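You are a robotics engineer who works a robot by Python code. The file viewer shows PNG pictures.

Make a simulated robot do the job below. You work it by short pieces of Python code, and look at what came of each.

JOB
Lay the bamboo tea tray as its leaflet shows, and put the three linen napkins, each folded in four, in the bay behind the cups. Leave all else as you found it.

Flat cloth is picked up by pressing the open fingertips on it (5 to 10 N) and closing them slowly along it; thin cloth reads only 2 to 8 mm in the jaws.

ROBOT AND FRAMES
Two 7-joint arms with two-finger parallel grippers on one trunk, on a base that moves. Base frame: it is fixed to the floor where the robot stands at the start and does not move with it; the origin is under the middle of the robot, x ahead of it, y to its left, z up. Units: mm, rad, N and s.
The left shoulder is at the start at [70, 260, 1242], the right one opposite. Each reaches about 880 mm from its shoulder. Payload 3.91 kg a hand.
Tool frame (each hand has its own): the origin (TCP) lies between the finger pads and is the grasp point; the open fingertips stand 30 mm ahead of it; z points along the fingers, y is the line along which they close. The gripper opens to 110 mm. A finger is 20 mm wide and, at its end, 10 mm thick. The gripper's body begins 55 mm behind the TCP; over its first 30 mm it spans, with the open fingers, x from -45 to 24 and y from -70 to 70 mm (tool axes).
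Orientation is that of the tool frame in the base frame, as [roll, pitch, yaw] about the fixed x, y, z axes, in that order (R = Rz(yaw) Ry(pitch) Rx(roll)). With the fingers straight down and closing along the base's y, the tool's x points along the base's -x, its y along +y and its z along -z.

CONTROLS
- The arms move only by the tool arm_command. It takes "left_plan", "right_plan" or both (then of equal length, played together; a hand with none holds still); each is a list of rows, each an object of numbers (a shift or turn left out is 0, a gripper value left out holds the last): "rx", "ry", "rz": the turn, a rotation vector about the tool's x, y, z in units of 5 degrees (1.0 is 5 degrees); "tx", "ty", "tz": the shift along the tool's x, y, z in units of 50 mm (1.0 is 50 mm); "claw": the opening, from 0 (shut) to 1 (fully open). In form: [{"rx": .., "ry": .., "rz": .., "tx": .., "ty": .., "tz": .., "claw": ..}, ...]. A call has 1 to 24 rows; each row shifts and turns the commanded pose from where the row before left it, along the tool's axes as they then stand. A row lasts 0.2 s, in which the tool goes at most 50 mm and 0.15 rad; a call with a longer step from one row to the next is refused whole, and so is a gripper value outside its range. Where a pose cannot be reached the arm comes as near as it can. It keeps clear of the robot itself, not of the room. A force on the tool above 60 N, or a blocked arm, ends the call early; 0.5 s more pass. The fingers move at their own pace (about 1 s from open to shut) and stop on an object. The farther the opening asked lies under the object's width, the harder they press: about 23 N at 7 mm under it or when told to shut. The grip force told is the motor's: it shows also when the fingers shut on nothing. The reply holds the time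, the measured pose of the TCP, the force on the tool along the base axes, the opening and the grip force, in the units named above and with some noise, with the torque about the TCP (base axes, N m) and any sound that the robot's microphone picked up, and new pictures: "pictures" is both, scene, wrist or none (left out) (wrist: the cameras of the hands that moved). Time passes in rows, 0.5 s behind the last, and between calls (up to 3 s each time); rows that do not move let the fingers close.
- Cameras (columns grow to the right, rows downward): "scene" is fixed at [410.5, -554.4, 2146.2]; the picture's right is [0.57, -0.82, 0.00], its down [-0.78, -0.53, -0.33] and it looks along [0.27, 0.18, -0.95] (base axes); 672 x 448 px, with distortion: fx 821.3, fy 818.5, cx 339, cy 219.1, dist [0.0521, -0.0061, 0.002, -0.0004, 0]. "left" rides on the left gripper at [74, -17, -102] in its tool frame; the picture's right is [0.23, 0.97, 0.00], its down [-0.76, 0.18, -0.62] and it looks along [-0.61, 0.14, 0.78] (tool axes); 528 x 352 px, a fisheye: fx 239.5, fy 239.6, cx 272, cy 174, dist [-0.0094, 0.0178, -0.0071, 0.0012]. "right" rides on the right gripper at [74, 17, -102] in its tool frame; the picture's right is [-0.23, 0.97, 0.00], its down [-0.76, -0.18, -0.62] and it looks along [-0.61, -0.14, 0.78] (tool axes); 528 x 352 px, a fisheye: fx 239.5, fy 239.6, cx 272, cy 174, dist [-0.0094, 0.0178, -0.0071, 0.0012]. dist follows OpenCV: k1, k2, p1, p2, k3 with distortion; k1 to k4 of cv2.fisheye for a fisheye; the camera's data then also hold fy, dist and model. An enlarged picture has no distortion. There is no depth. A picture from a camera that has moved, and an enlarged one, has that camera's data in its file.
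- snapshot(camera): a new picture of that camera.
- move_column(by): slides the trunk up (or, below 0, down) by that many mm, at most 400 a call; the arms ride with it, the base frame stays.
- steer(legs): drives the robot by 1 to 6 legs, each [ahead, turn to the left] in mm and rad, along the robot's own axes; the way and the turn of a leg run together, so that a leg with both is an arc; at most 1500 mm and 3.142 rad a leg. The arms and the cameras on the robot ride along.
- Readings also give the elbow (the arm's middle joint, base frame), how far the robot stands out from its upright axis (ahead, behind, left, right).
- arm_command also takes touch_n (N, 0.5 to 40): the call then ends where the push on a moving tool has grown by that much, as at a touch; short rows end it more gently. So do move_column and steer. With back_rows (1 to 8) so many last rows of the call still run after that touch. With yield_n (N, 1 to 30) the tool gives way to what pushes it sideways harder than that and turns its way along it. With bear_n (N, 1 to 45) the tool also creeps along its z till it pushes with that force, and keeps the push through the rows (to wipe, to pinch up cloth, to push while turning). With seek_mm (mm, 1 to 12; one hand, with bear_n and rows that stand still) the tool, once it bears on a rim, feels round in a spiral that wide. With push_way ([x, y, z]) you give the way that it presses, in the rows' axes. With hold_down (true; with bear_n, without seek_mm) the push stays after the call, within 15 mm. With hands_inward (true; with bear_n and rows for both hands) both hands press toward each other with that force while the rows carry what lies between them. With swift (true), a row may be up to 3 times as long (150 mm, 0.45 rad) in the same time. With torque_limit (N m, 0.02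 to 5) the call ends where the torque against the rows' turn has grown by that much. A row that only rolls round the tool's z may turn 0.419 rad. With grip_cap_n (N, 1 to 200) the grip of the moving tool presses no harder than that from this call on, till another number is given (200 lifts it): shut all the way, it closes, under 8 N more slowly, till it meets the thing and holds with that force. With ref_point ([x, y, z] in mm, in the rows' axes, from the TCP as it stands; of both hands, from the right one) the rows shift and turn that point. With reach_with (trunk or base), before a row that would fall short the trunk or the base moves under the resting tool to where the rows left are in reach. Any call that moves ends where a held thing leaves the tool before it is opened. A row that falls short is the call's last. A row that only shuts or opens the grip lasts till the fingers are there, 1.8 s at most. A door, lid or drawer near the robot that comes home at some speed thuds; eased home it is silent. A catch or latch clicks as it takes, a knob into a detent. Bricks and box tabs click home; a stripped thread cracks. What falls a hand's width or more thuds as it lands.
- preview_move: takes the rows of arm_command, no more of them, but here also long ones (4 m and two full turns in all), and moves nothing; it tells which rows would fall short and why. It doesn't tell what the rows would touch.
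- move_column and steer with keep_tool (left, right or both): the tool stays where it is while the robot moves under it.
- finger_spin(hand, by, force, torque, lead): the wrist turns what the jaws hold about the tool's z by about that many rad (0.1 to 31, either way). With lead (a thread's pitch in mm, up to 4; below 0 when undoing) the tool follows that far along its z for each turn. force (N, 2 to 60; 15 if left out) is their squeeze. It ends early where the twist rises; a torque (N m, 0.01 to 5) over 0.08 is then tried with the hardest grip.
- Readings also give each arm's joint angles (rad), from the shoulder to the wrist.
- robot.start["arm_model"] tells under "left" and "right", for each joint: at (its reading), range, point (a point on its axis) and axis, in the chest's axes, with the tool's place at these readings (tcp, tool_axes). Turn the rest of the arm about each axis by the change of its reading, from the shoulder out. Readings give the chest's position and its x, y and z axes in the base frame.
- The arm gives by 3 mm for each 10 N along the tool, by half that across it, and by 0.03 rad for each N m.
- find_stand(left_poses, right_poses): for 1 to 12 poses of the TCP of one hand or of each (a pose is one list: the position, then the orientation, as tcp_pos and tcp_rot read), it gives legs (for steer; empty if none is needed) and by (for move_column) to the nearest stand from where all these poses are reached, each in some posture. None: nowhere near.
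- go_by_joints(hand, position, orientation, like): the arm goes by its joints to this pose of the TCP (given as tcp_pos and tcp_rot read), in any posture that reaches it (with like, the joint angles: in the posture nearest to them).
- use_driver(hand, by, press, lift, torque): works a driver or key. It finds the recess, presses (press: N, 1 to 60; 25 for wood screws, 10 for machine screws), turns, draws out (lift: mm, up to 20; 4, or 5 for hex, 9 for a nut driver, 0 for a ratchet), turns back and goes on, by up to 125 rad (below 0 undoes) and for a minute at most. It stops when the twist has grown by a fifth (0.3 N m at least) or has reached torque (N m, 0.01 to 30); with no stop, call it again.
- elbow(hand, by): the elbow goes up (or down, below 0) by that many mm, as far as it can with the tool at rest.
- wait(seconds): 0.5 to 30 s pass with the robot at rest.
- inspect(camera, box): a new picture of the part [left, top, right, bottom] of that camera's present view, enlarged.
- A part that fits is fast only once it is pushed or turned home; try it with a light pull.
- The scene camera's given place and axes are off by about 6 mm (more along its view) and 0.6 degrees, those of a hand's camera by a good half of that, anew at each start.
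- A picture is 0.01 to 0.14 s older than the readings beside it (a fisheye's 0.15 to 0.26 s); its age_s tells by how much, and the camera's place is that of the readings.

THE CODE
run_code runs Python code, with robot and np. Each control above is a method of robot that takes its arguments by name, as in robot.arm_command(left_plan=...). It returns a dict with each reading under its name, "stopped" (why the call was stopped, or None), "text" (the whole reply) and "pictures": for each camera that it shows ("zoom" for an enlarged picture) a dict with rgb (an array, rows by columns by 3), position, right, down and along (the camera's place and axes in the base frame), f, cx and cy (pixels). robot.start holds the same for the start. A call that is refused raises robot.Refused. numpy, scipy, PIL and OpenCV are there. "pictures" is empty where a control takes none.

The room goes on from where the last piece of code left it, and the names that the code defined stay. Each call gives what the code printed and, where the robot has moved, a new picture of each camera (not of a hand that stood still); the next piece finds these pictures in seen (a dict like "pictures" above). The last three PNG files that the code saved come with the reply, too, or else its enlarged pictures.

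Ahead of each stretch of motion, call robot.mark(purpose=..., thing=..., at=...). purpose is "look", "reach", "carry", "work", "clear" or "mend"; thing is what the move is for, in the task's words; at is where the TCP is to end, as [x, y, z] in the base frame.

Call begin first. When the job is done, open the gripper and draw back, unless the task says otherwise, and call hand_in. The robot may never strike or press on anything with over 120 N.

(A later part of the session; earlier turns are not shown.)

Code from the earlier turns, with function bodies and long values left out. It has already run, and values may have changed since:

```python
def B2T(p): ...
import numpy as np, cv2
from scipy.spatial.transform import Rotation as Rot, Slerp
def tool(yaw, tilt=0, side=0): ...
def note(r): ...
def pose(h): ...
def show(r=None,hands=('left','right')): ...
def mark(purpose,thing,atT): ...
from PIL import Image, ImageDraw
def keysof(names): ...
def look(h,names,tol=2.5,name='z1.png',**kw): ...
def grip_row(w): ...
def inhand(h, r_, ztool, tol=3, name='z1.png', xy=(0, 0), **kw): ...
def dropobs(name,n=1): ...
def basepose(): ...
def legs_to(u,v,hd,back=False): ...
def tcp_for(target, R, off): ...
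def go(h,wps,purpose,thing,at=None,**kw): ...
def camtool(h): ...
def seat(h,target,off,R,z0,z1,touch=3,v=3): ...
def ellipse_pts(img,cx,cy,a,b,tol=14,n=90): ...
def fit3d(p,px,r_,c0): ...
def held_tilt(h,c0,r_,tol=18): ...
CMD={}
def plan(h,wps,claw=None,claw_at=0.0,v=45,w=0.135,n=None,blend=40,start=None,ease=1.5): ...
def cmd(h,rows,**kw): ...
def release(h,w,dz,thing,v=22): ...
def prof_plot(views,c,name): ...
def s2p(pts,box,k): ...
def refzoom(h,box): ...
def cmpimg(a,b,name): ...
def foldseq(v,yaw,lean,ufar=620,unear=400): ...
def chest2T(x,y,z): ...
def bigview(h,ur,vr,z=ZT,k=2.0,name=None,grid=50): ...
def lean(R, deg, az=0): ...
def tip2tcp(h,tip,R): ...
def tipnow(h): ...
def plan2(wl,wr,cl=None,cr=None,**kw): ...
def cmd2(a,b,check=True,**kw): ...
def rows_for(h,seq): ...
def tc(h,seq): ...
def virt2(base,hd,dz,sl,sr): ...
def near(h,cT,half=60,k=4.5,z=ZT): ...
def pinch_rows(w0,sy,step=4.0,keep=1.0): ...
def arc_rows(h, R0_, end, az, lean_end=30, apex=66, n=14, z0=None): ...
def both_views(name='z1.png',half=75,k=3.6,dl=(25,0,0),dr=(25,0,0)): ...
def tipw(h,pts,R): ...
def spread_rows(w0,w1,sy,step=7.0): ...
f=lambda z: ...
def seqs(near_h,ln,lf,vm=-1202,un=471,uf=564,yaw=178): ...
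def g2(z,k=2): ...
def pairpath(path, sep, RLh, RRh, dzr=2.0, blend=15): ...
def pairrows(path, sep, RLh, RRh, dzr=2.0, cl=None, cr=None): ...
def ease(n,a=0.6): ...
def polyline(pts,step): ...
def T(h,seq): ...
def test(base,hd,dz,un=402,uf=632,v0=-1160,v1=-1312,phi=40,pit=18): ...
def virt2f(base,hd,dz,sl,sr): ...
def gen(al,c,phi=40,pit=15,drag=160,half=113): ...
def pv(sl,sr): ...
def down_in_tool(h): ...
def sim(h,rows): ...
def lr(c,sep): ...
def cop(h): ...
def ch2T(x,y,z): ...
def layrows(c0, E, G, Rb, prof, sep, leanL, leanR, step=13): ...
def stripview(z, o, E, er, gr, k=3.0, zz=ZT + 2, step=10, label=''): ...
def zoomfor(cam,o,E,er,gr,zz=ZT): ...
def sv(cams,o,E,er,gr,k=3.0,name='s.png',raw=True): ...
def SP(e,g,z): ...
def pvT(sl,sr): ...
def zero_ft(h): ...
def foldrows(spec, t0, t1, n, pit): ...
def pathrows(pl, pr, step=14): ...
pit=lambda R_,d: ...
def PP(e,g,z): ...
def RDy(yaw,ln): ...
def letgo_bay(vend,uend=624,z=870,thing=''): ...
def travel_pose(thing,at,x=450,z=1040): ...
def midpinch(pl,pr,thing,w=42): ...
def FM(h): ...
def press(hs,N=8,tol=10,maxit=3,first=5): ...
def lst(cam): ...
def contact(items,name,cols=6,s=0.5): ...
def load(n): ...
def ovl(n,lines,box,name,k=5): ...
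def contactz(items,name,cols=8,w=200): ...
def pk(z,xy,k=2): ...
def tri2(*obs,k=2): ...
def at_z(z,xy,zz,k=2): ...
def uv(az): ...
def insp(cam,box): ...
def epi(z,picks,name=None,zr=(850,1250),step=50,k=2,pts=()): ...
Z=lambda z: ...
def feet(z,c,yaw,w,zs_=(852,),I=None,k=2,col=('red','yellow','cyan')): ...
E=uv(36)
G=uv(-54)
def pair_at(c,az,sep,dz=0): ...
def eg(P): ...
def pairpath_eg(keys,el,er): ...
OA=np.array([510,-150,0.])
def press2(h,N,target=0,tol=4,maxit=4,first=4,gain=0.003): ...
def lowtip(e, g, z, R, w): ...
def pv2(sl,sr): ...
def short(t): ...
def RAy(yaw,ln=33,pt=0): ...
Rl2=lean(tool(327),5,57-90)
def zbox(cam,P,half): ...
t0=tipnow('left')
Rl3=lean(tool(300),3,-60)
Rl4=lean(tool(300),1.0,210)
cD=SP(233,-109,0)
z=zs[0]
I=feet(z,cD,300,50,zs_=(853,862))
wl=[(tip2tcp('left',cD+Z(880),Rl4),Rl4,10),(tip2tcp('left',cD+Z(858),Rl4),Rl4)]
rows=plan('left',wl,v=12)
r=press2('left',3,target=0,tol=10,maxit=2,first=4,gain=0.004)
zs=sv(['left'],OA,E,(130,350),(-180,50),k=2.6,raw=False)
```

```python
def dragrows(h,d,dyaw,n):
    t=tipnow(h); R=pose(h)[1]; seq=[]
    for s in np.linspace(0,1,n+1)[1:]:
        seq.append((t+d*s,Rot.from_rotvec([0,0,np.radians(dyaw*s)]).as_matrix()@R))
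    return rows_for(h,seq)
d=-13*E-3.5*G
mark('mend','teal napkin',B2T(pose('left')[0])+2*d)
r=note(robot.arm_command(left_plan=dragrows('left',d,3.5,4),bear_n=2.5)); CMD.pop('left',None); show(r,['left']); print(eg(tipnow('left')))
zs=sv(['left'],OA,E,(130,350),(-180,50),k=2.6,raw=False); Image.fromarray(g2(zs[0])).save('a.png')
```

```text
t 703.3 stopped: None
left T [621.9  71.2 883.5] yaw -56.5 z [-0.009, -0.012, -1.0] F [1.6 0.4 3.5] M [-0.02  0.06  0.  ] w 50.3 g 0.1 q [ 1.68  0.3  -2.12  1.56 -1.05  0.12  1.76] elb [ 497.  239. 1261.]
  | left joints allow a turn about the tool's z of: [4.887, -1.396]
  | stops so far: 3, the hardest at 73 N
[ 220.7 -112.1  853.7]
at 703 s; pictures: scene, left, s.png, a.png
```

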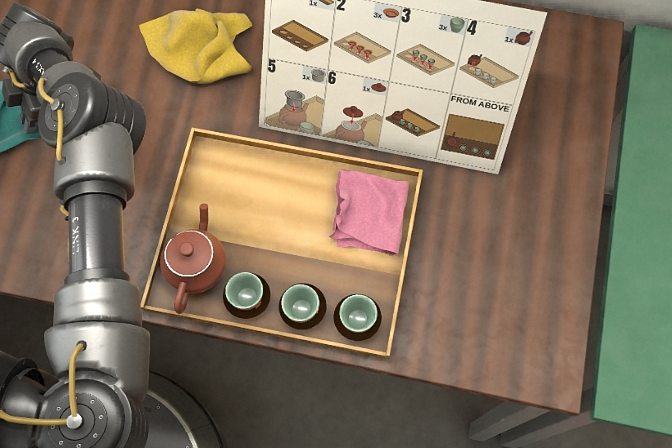

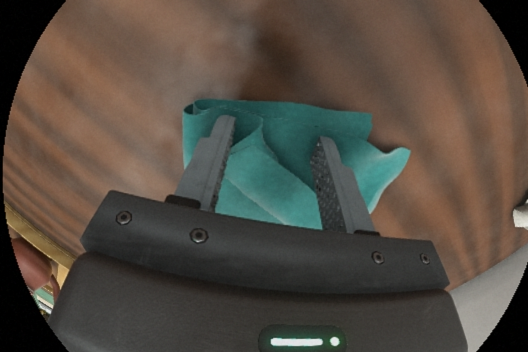

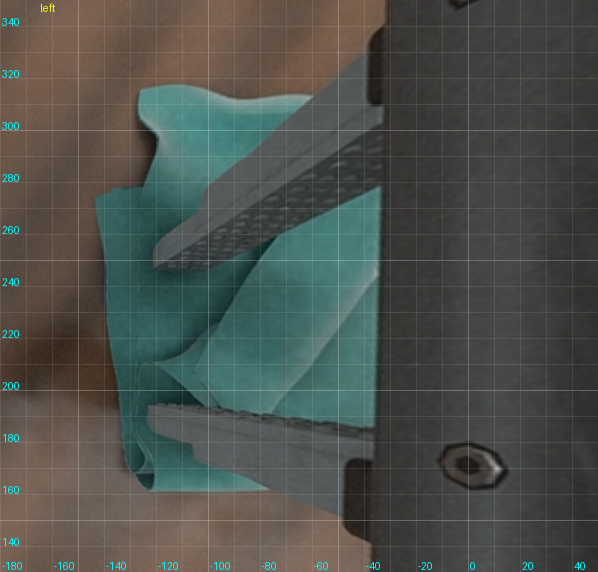

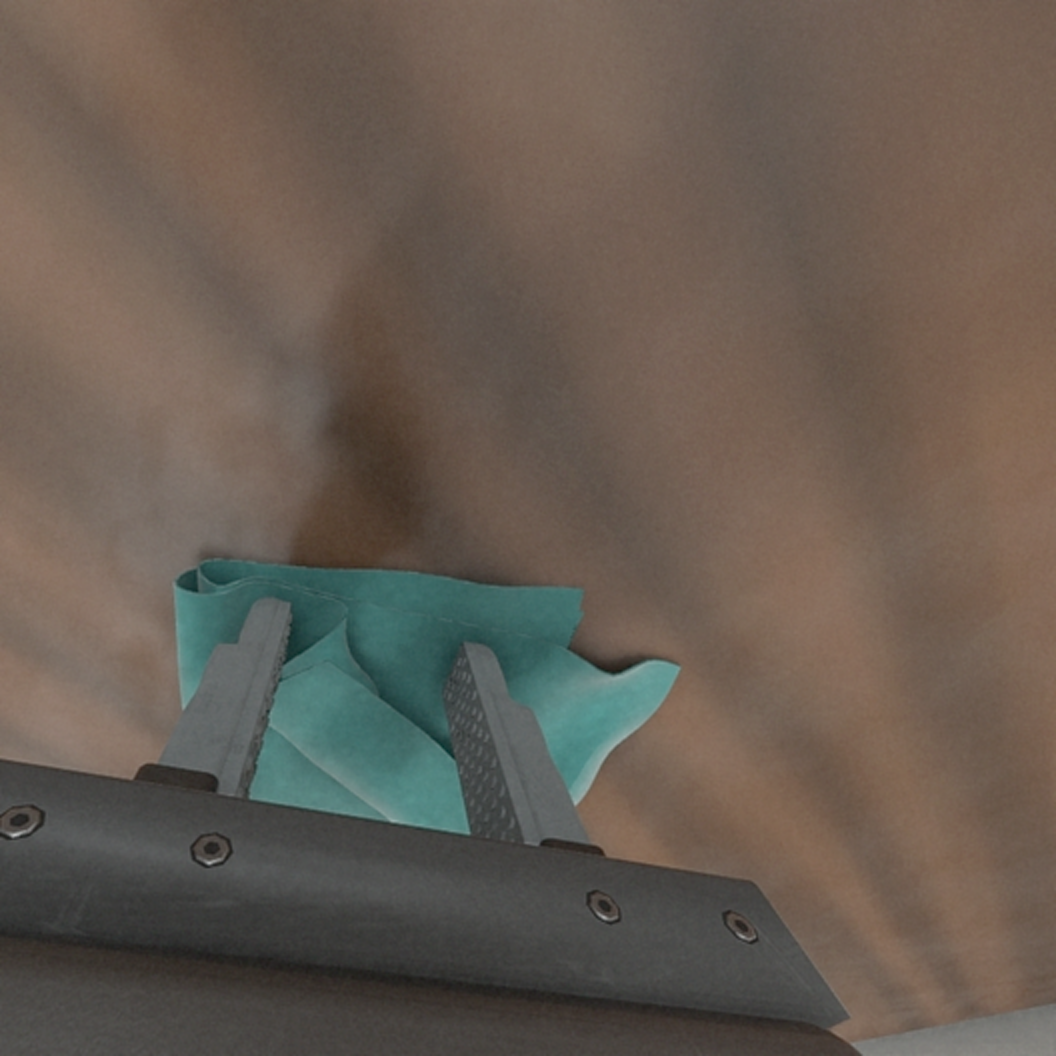

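```python
t0=tipnow('left')
Rl5=lean(tool(283),1.0,193); cE=SP(271,-128.5,0)
wl=[(tip2tcp('left',t0+Z(24),pose('left')[1]),pose('left')[1],12),(tip2tcp('left',cE+Z(876),Rl5),Rl5)]
mark('mend','teal napkin',tip2tcp('left',cE+Z(853),Rl5)); r=cmd('left',plan('left',wl,v=16)); show(r,['left']); print(eg(tipnow('left')))
zs=sv(['left'],OA,E,(130,350),(-180,50),k=2.6,raw=False); feet(zs[0],cE,283,50,zs_=(852,860)).save('a.png')
```

```text
t 705.0 stopped: None
left T [653.  113.6 904.5] yaw -77.1 z [-0.023, -0.008, -1.0] F [ 0.1 -0.1 -0.8] M [ 0.01  0.01 -0.02] w 50.5 g 0.1 q [ 1.74  0.31 -2.2   1.44 -1.02  0.26  1.27] elb [ 493.  248. 1281.]
  | left joints allow a turn about the tool's z of: [4.363, -1.92]
  | stops so far: 3, the hardest at 73 N
[ 270.5 -128.4  874.7]
at 705 s; pictures: scene, left, s.png, a.png
```

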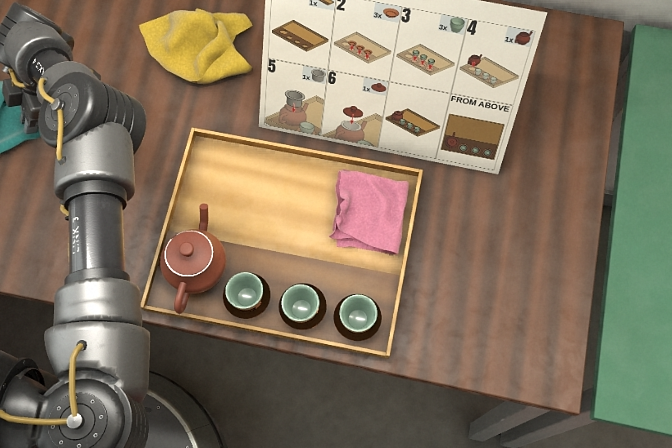

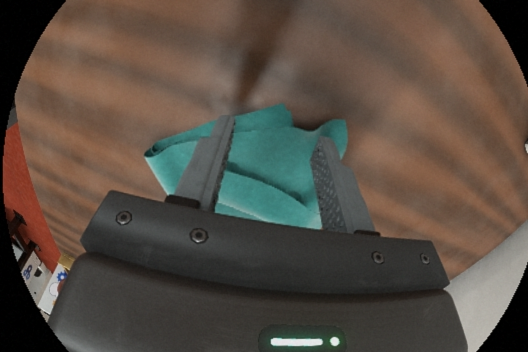

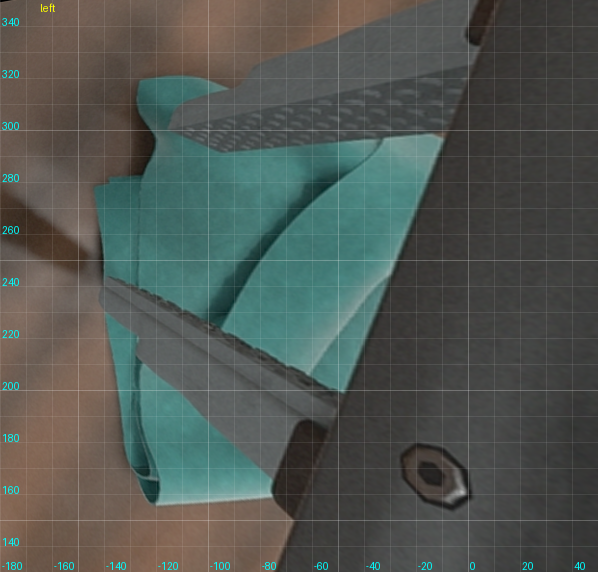

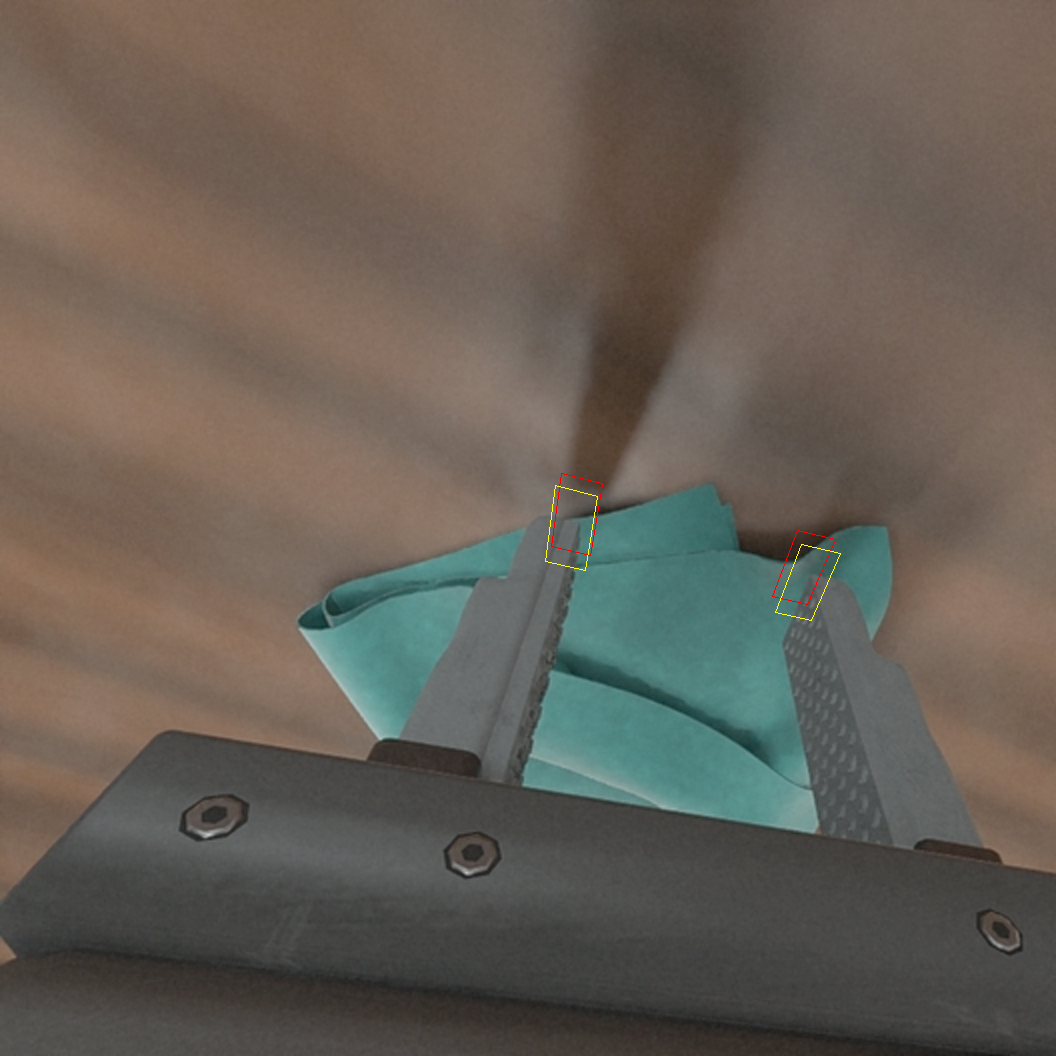

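```python
cE=SP(281.5,-129.5,0)
wl=[(tip2tcp('left',cE+Z(868),Rl5),Rl5,6),(tip2tcp('left',cE+Z(856),Rl5),Rl5)]
mark('mend','teal napkin',tip2tcp('left',cE+Z(853),Rl5)); r=cmd('left',plan('left',wl,v=10)); zero_ft('left')
r=press2('left',3,target=0,tol=12,maxit=2,first=4,gain=0.004); show(r,['left']); print(eg(tipnow('left')))
zs=sv(['left'],OA,E,(130,350),(-180,50),k=2.6,raw=False); Image.fromarray(g2(zs[0])).save('a.png')
```

```text
25.1 4.6 | 20.3 3.6 | -25.6 2.7 | 
t 709.3 stopped: None
left T [660.4 121.1 882. ] yaw -77.0 z [-0.001, -0.003, -1.0] F [0.3 0.3 1.8] M [-0.03  0.08 -0.02] w 50.5 g 0.0 q [ 1.68  0.32 -2.17  1.38 -1.02  0.21  1.22] elb [ 494.  249. 1259.]
  | left joints allow a turn about the tool's z of: [4.363, -1.92]
  | stops so far: 3, the hardest at 73 N
[ 281.5 -129.9  852.2]
at 709 s; pictures: scene, left, s.png, a.png
```

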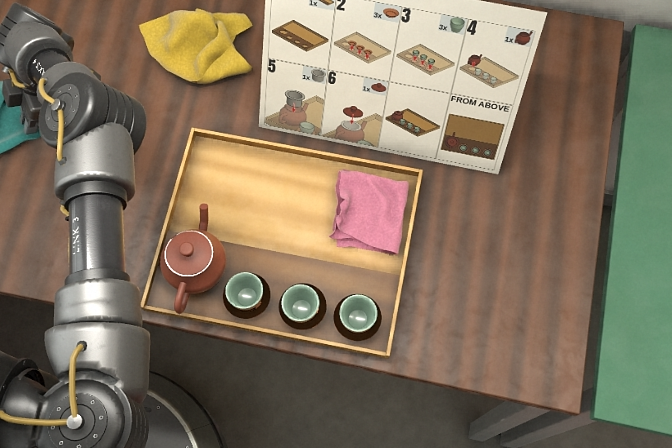

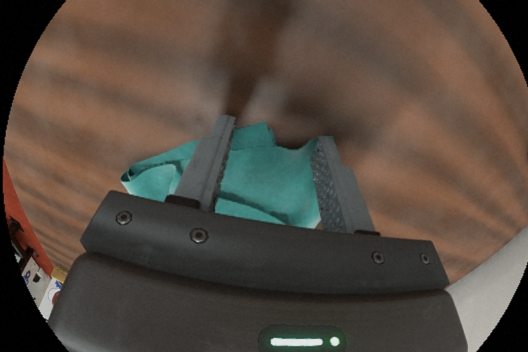

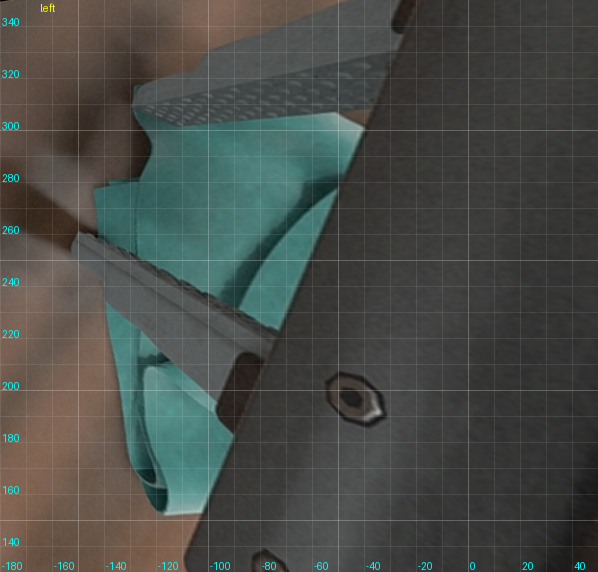

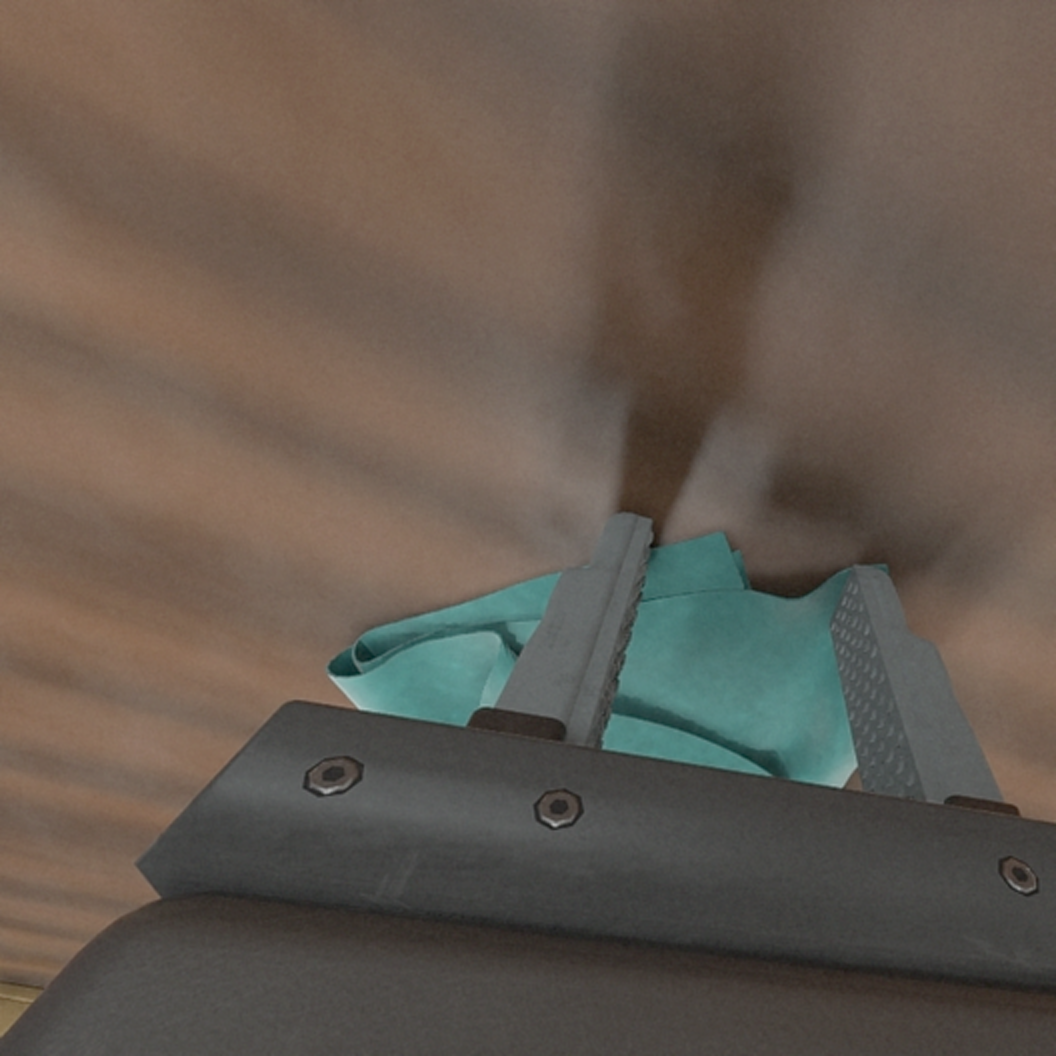

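```python
rows=[dict(rx=0.035),{}]; w=50
for x in (46,42,38,34,30,26):
    dl=np.radians(5/6); rows.append(dict(ty=2/50,claw=x/110,rz=1/6,tx=float(dl*(x/2+5)/50)))
rows+=[{}]
mark('mend','teal napkin',B2T(pose('left')[0])+12*uv(13))
r=note(robot.arm_command(left_plan=rows,bear_n=4)); CMD.pop('left',None); show(r,['left']); print(eg(tipnow('left')),cop('left'))
zs=sv(['left'],OA,E,(130,350),(-180,50),k=2.6,raw=False); Image.fromarray(g2(zs[0])).save('a.png')
```

```text
t 711.4 stopped: None
left T [672.2 124.2 881.9] yaw -82.0 z [-0.008, -0.003, -1.0] F [-1.  -1.2  4.6] M [-0.04  0.07 -0.01] w 25.3 g 0.2 q [ 1.68  0.29 -2.2   1.31 -1.02  0.26  1.1 ] elb [ 497.  240. 1258.]
  | left joints allow a turn about the tool's z of: [4.189, -2.094]
  | stops so far: 3, the hardest at 73 N
[ 292.7 -125.6  852.1] (-3.8, 5.5)
at 711 s; pictures: scene, left, s.png, a.png
```

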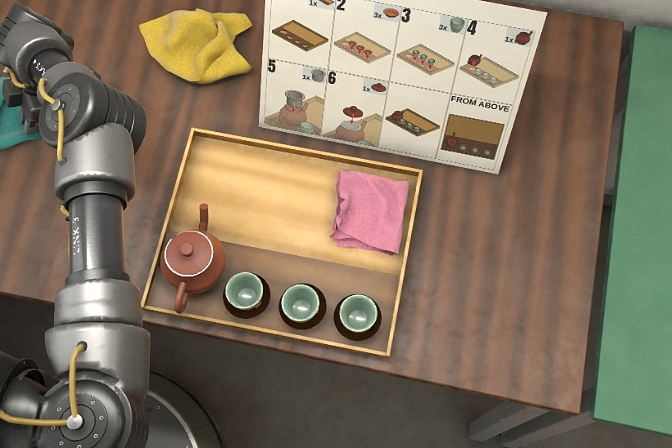

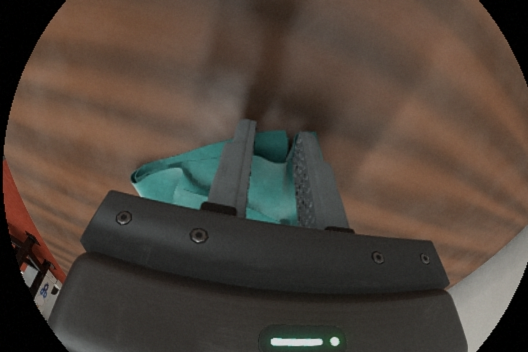

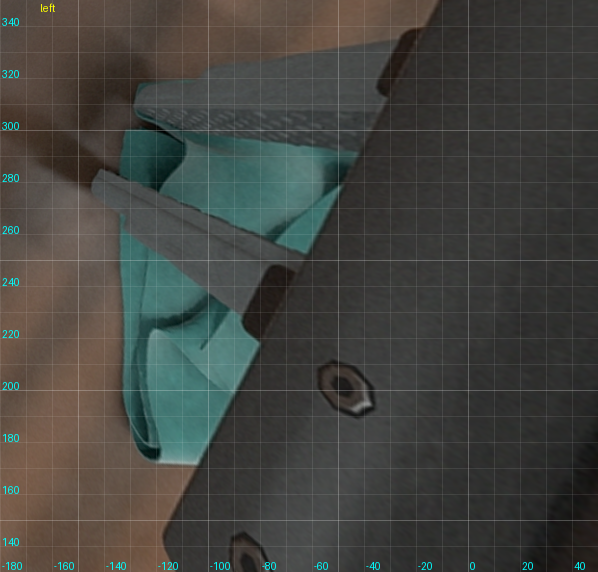

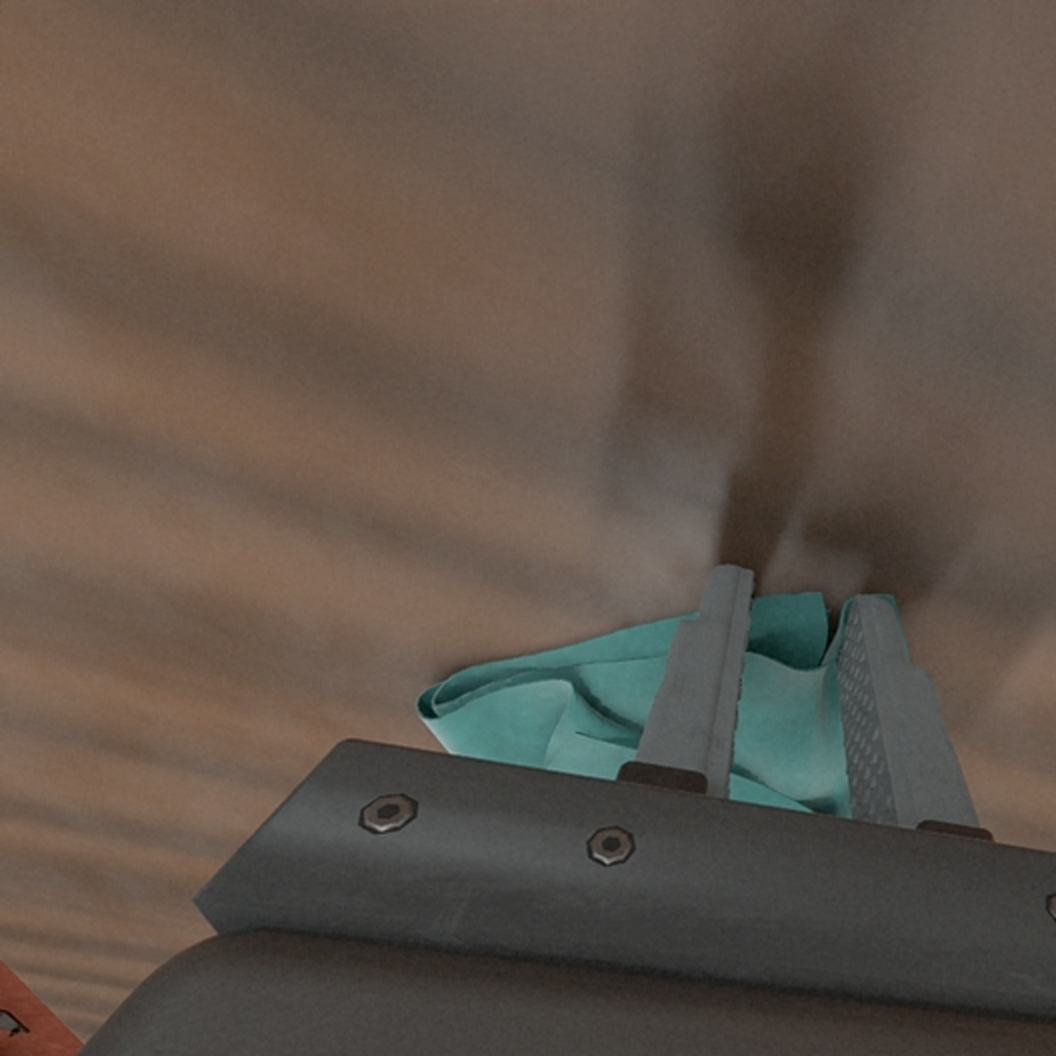

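```python
t0=tipnow('left'); R0=pose('left')[1]
Rl6=tool(268)
wl=[(tip2tcp('left',t0+Z(42),R0),R0,16),(tip2tcp('left',SP(238,-92,896),Rl6),Rl6)]
rows=plan('left',wl,v=20); print(robot.preview_move(left_plan=rows)['text'])
mark('mend','teal napkin',wl[-1][0]); r=cmd('left',rows); show(r,['left']); print(eg(tipnow('left')))
zs=sv(['left','right'],OA,E,(130,350),(-180,50),k=2.6,raw=False); Image.fromarray(g2(zs[0])).save('a.png'); Image.fromarray(g2(zs[1])).save('b.png')
```

```text
every row is in reach
t 713.2 stopped: None
left T [647.7  65.6 923.9] yaw -91.9 z [0.002, 0.003, -1.0] F [ 0.3 -0.  -0.8] M [-0.    0.02 -0.01] w 25.1 g 0.0 q [ 1.76  0.25 -2.13  1.49 -1.08  0.22  1.12] elb [ 499.  222. 1290.]
  | left joints allow a turn about the tool's z of: [4.189, -1.92]
  | stops so far: 3, the hardest at 73 N
[238.7 -92.5 894.1]
at 713 s; pictures: scene, left, s.png, a.png, b.png
```

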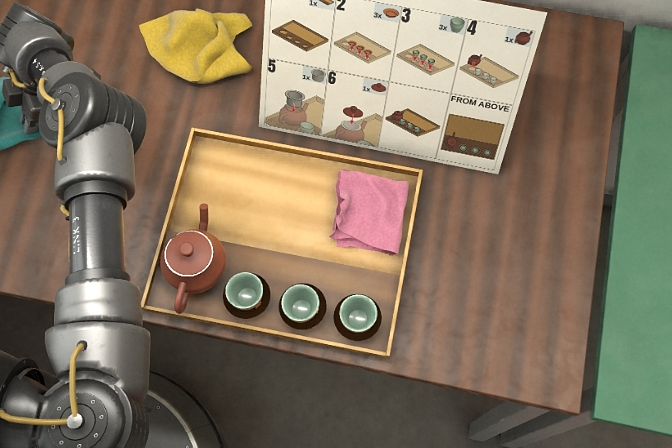

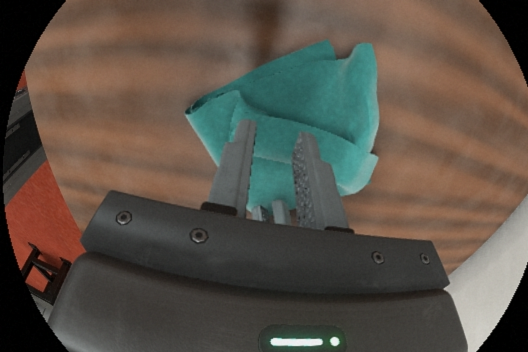

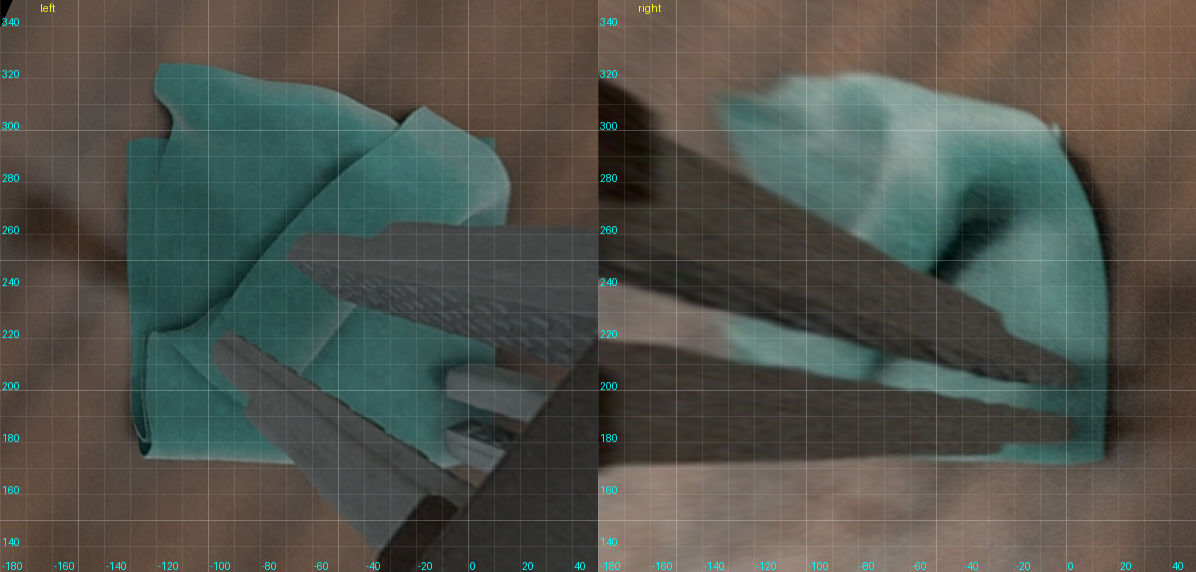

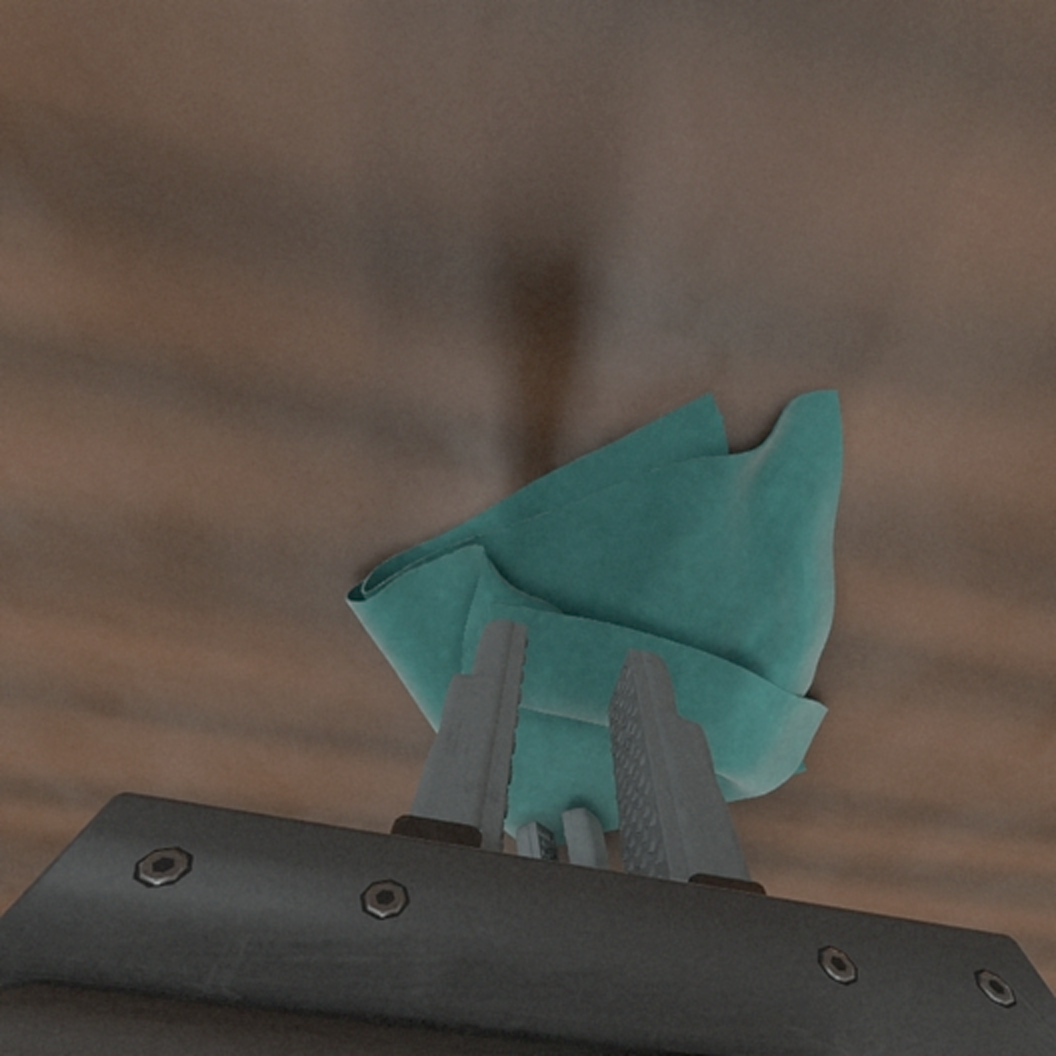

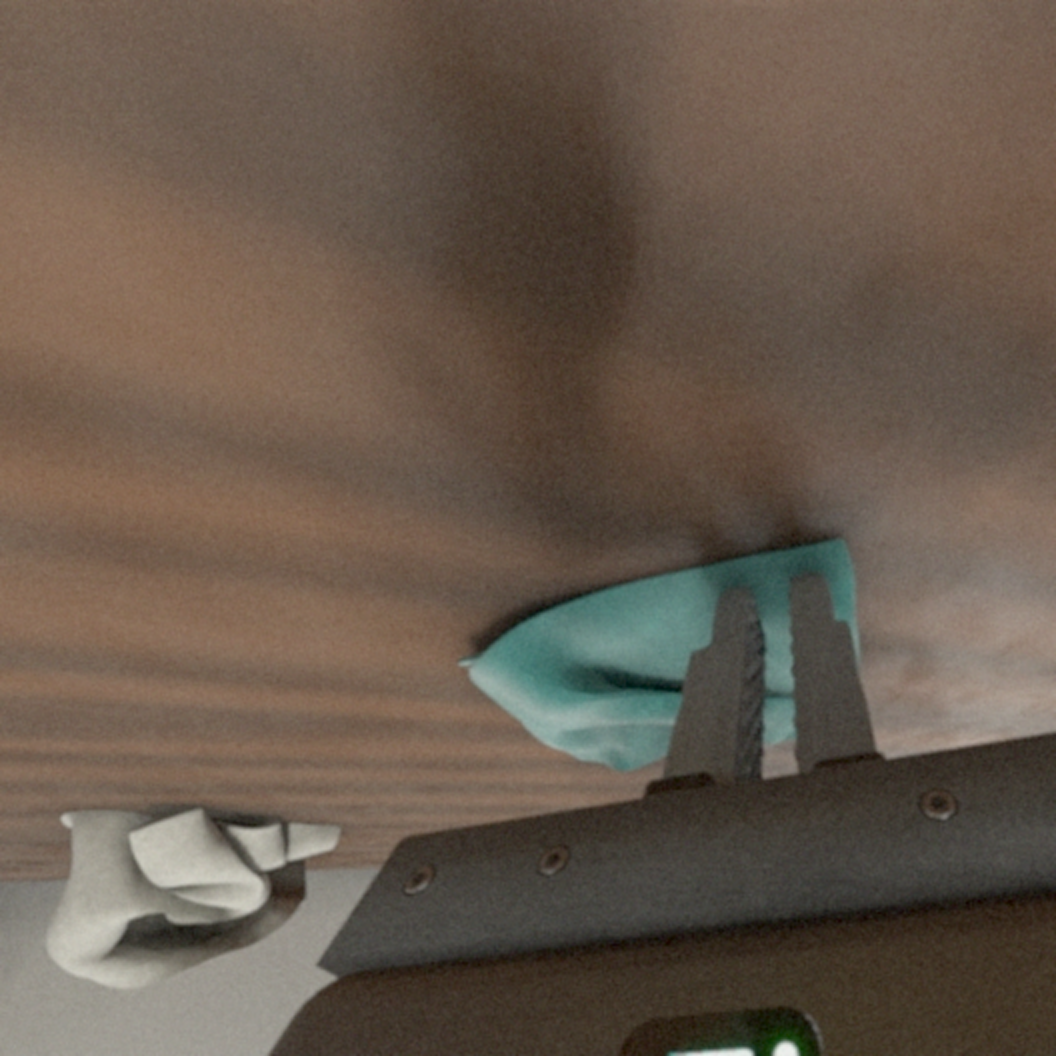

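```python
cC=SP(231,-86,0)
z1=zbox('left',SP(235,-90,858),75)
feet(z1,cC,268,25,zs_=(856,864)).save('a.png')
```

```text
at 713 s; pictures: a.png
```

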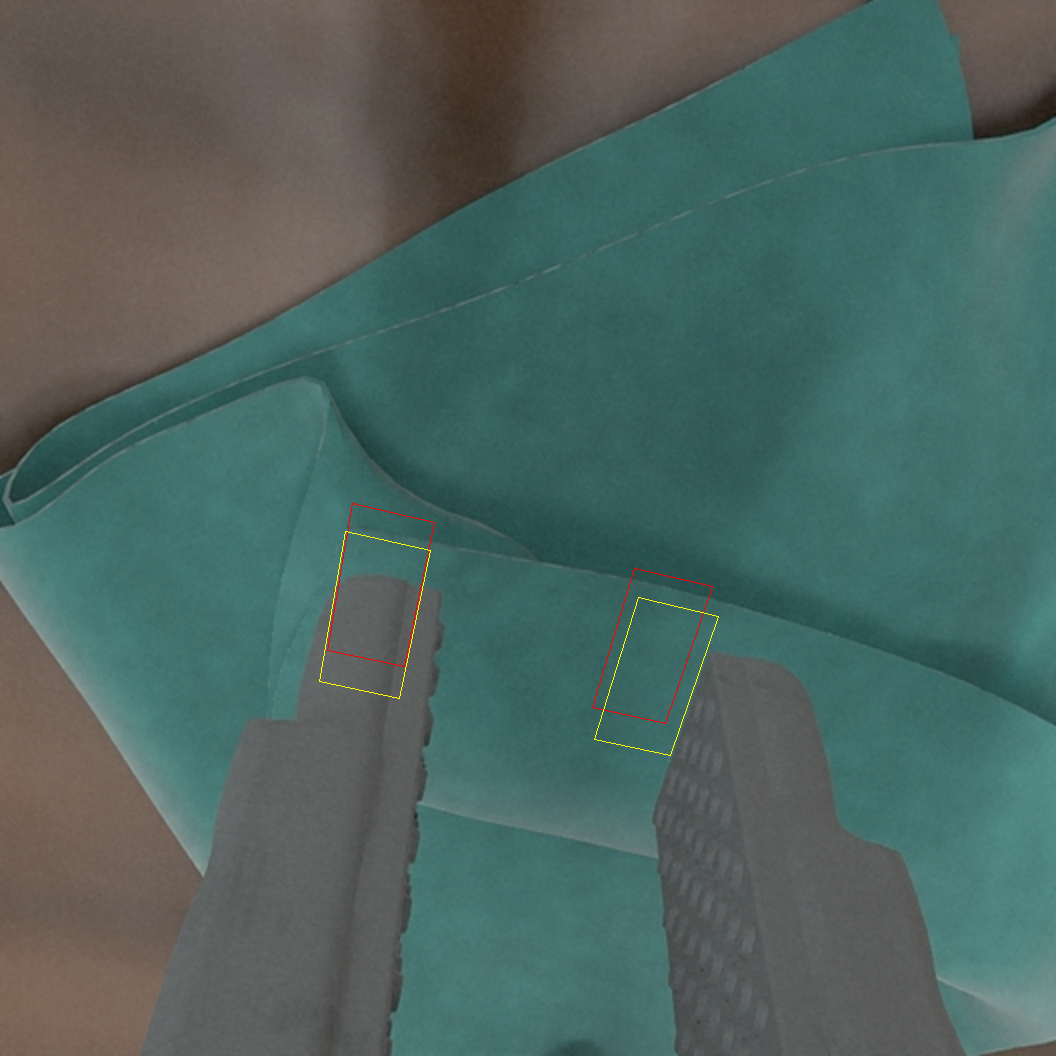

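```python
wl=[(tip2tcp('left',cC+Z(880),Rl6),Rl6,8),(tip2tcp('left',cC+Z(861),Rl6),Rl6)]
mark('mend','teal napkin',tip2tcp('left',cC+Z(856),Rl6)); r=cmd('left',plan('left',wl,v=12)); zero_ft('left')
r=press2('left',5,target=0,tol=7,maxit=2,first=5,gain=0.005); show(r,['left']); print(eg(tipnow('left')))
z1=zbox('left',SP(235,-90,858),75); Image.fromarray(g2(z1)).save('a.png')
```

```text
-10.7 5.6 | -12.0 5.8 | -0.5 4.9 | 
t 717.5 stopped: None
left T [645.1  55.3 883.9] yaw -91.9 z [-0.007, 0.002, -1.0] F [0.5 0.6 4.4] M [ 0.02  0.04 -0.03] w 25.1 g 0.1 q [ 1.69  0.21 -2.16  1.44 -1.02  0.19  1.12] elb [ 505.  208. 1264.]
  | left joints allow a turn about the tool's z of: [4.189, -2.094]
  | stops so far: 3, the hardest at 73 N
[230.4 -85.9 854.1]
at 718 s; pictures: scene, left, a.png
```

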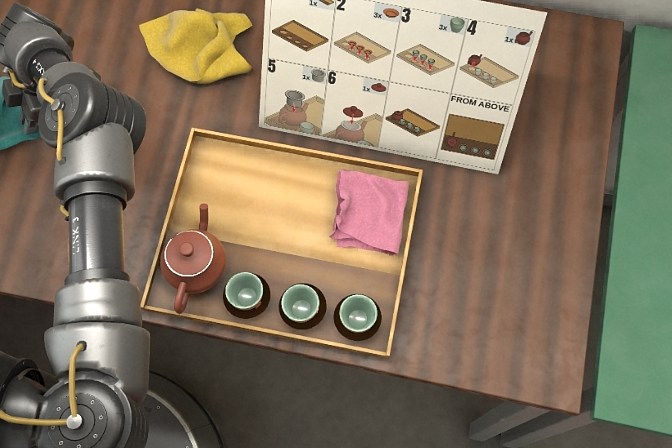

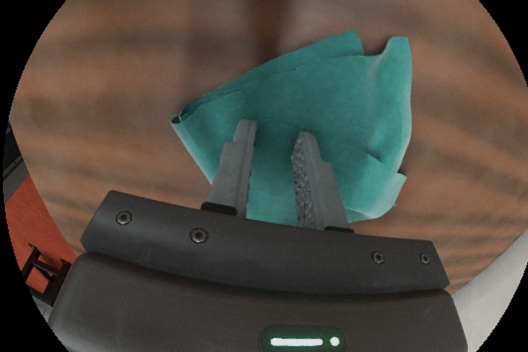

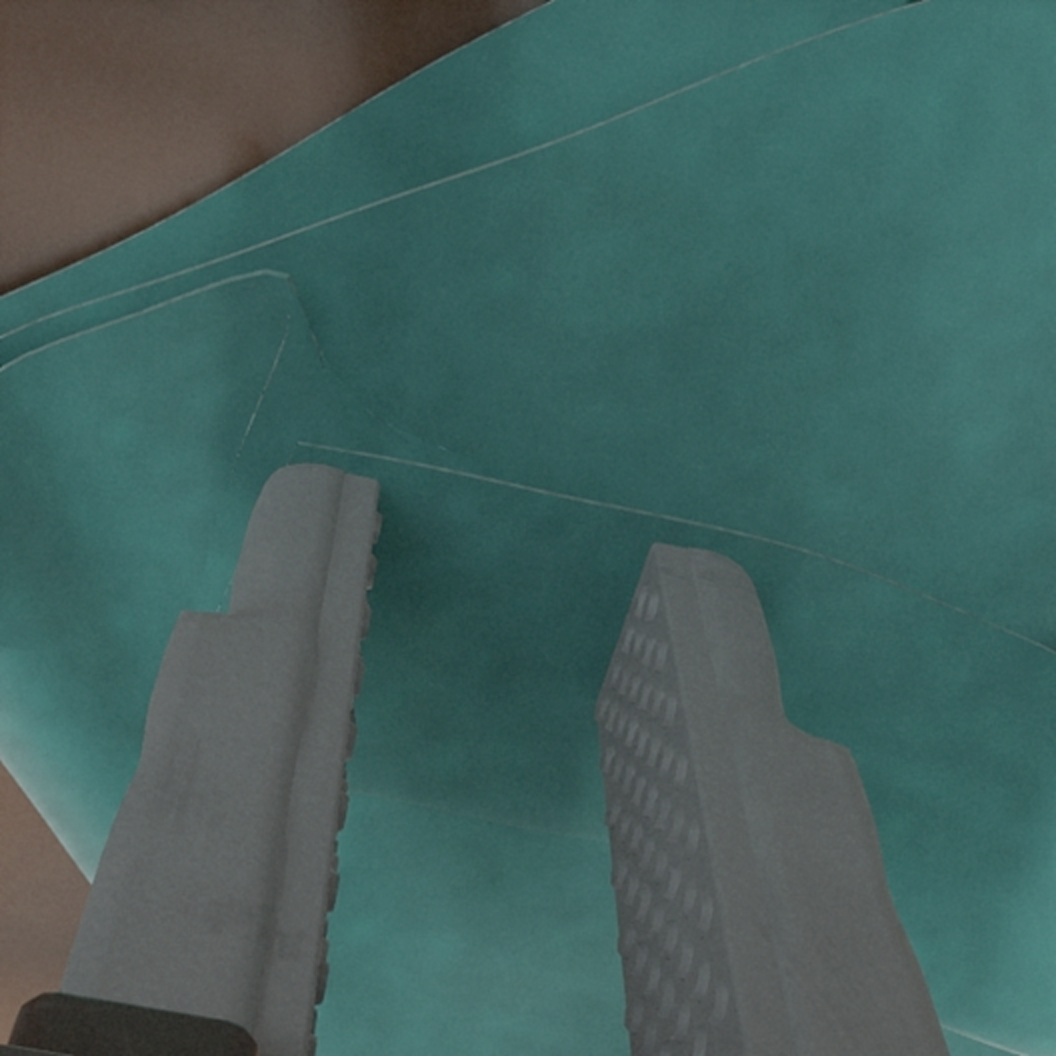

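```python
rows=pinch_rows(25,+1,step=4.0,keep=1.0)
r=note(robot.arm_command(left_plan=rows,bear_n=5)); CMD.pop('left',None); show(r,['left']); print(eg(tipnow('left')))
zs=sv(['left'],OA,E,(130,350),(-180,50),k=2.6,raw=False); Image.fromarray(g2(zs[0])).save('a.png')
```

```text
t 719.3 stopped: None
left T [655.4  55.3 883.6] yaw -91.9 z [-0.011, 0.0, -1.0] F [-1.4  0.1  4.6] M [-0.    0.07 -0.01] w 0.0 g 18.1 q [ 1.68  0.19 -2.17  1.38 -1.03  0.22  1.09] elb [ 508.  201. 1261.]
  | left joints allow a turn about the tool's z of: [4.189, -2.094]
  | stops so far: 3, the hardest at 73 N
[238.5 -79.9 853.8]
at 719 s; pictures: scene, left, s.png, a.png
```

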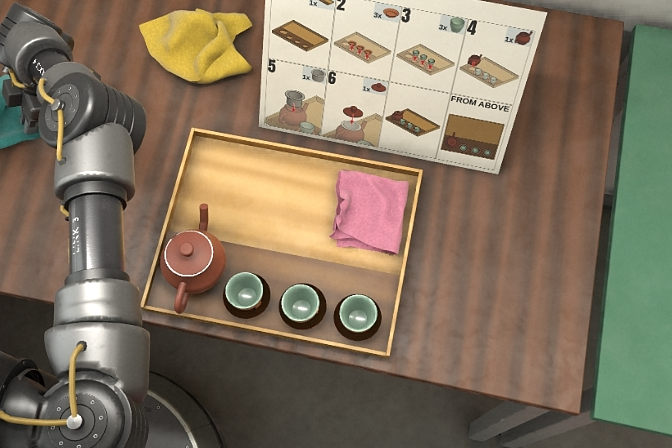

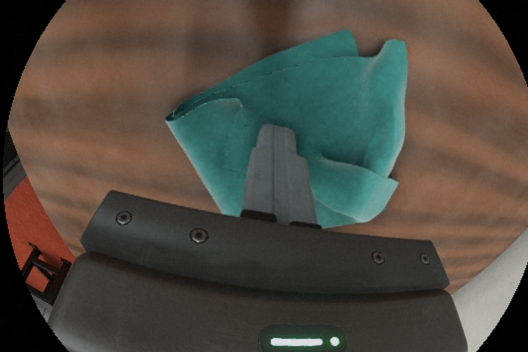

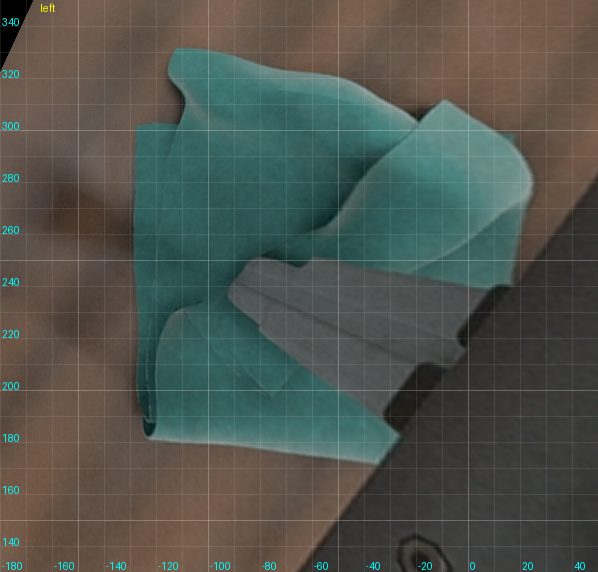

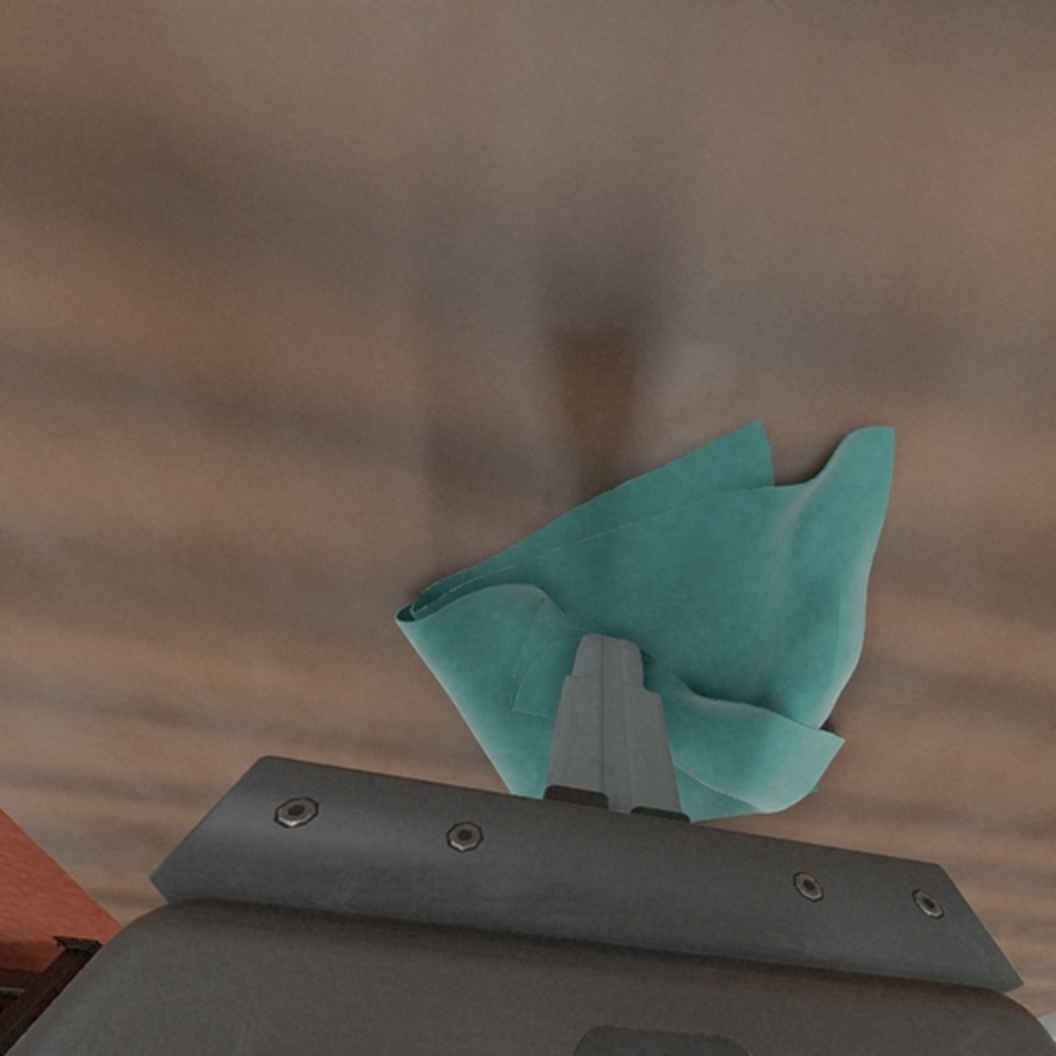

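```python
t0=tipnow('left'); R0=pose('left')[1]
Rl7=lean(tool(345),4,-15); ax=uv(75); pr_=SP(203,-58,0); cP=pr_+55*ax
wl=[(tip2tcp('left',t0+Z(30),R0),R0,14),(tip2tcp('left',cP+Z(892),Rl7),Rl7)]
rows=plan('left',wl,v=20,claw=100,claw_at=0.25); print(len(rows),robot.preview_move(left_plan=plan('left',wl+[(tip2tcp('left',cP+Z(855),Rl7),Rl7)],v=20,claw=100,claw_at=0.25))['text'])
```

```text
13 every row is in reach
at 719 s; pictures: scene
```

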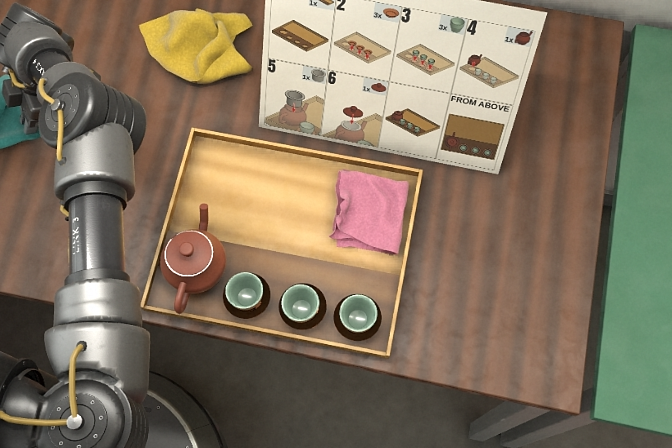

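```python
wl0=[(tip2tcp('left',t0+Z(22),R0),R0)]
mark('mend','teal napkin',wl[-1][0]); r=cmd('left',plan('left',wl0,v=10)); show(r,['left'])
z1=zbox('left',SP(235,-80,858),90); Image.fromarray(g2(z1)).save('a.png'); z2=zbox('right',SP(235,-70,860),60); Image.fromarray(g2(z2)).save('b.png')
```

```text
t 720.5 stopped: None
left T [655.9  55.7 902.8] yaw -91.9 z [-0.011, 0.0, -1.0] F [ 0.  -0.2 -0.8] M [ 0.03  0.01 -0.01] w 0.0 g 17.8 q [ 1.72  0.2  -2.15  1.4  -1.05  0.24  1.09] elb [ 505.  205. 1274.]
  | left joints allow a turn about the tool's z of: [4.189, -2.094]
  | stops so far: 3, the hardest at 73 N
at 721 s; pictures: scene, left, a.png, b.png
```

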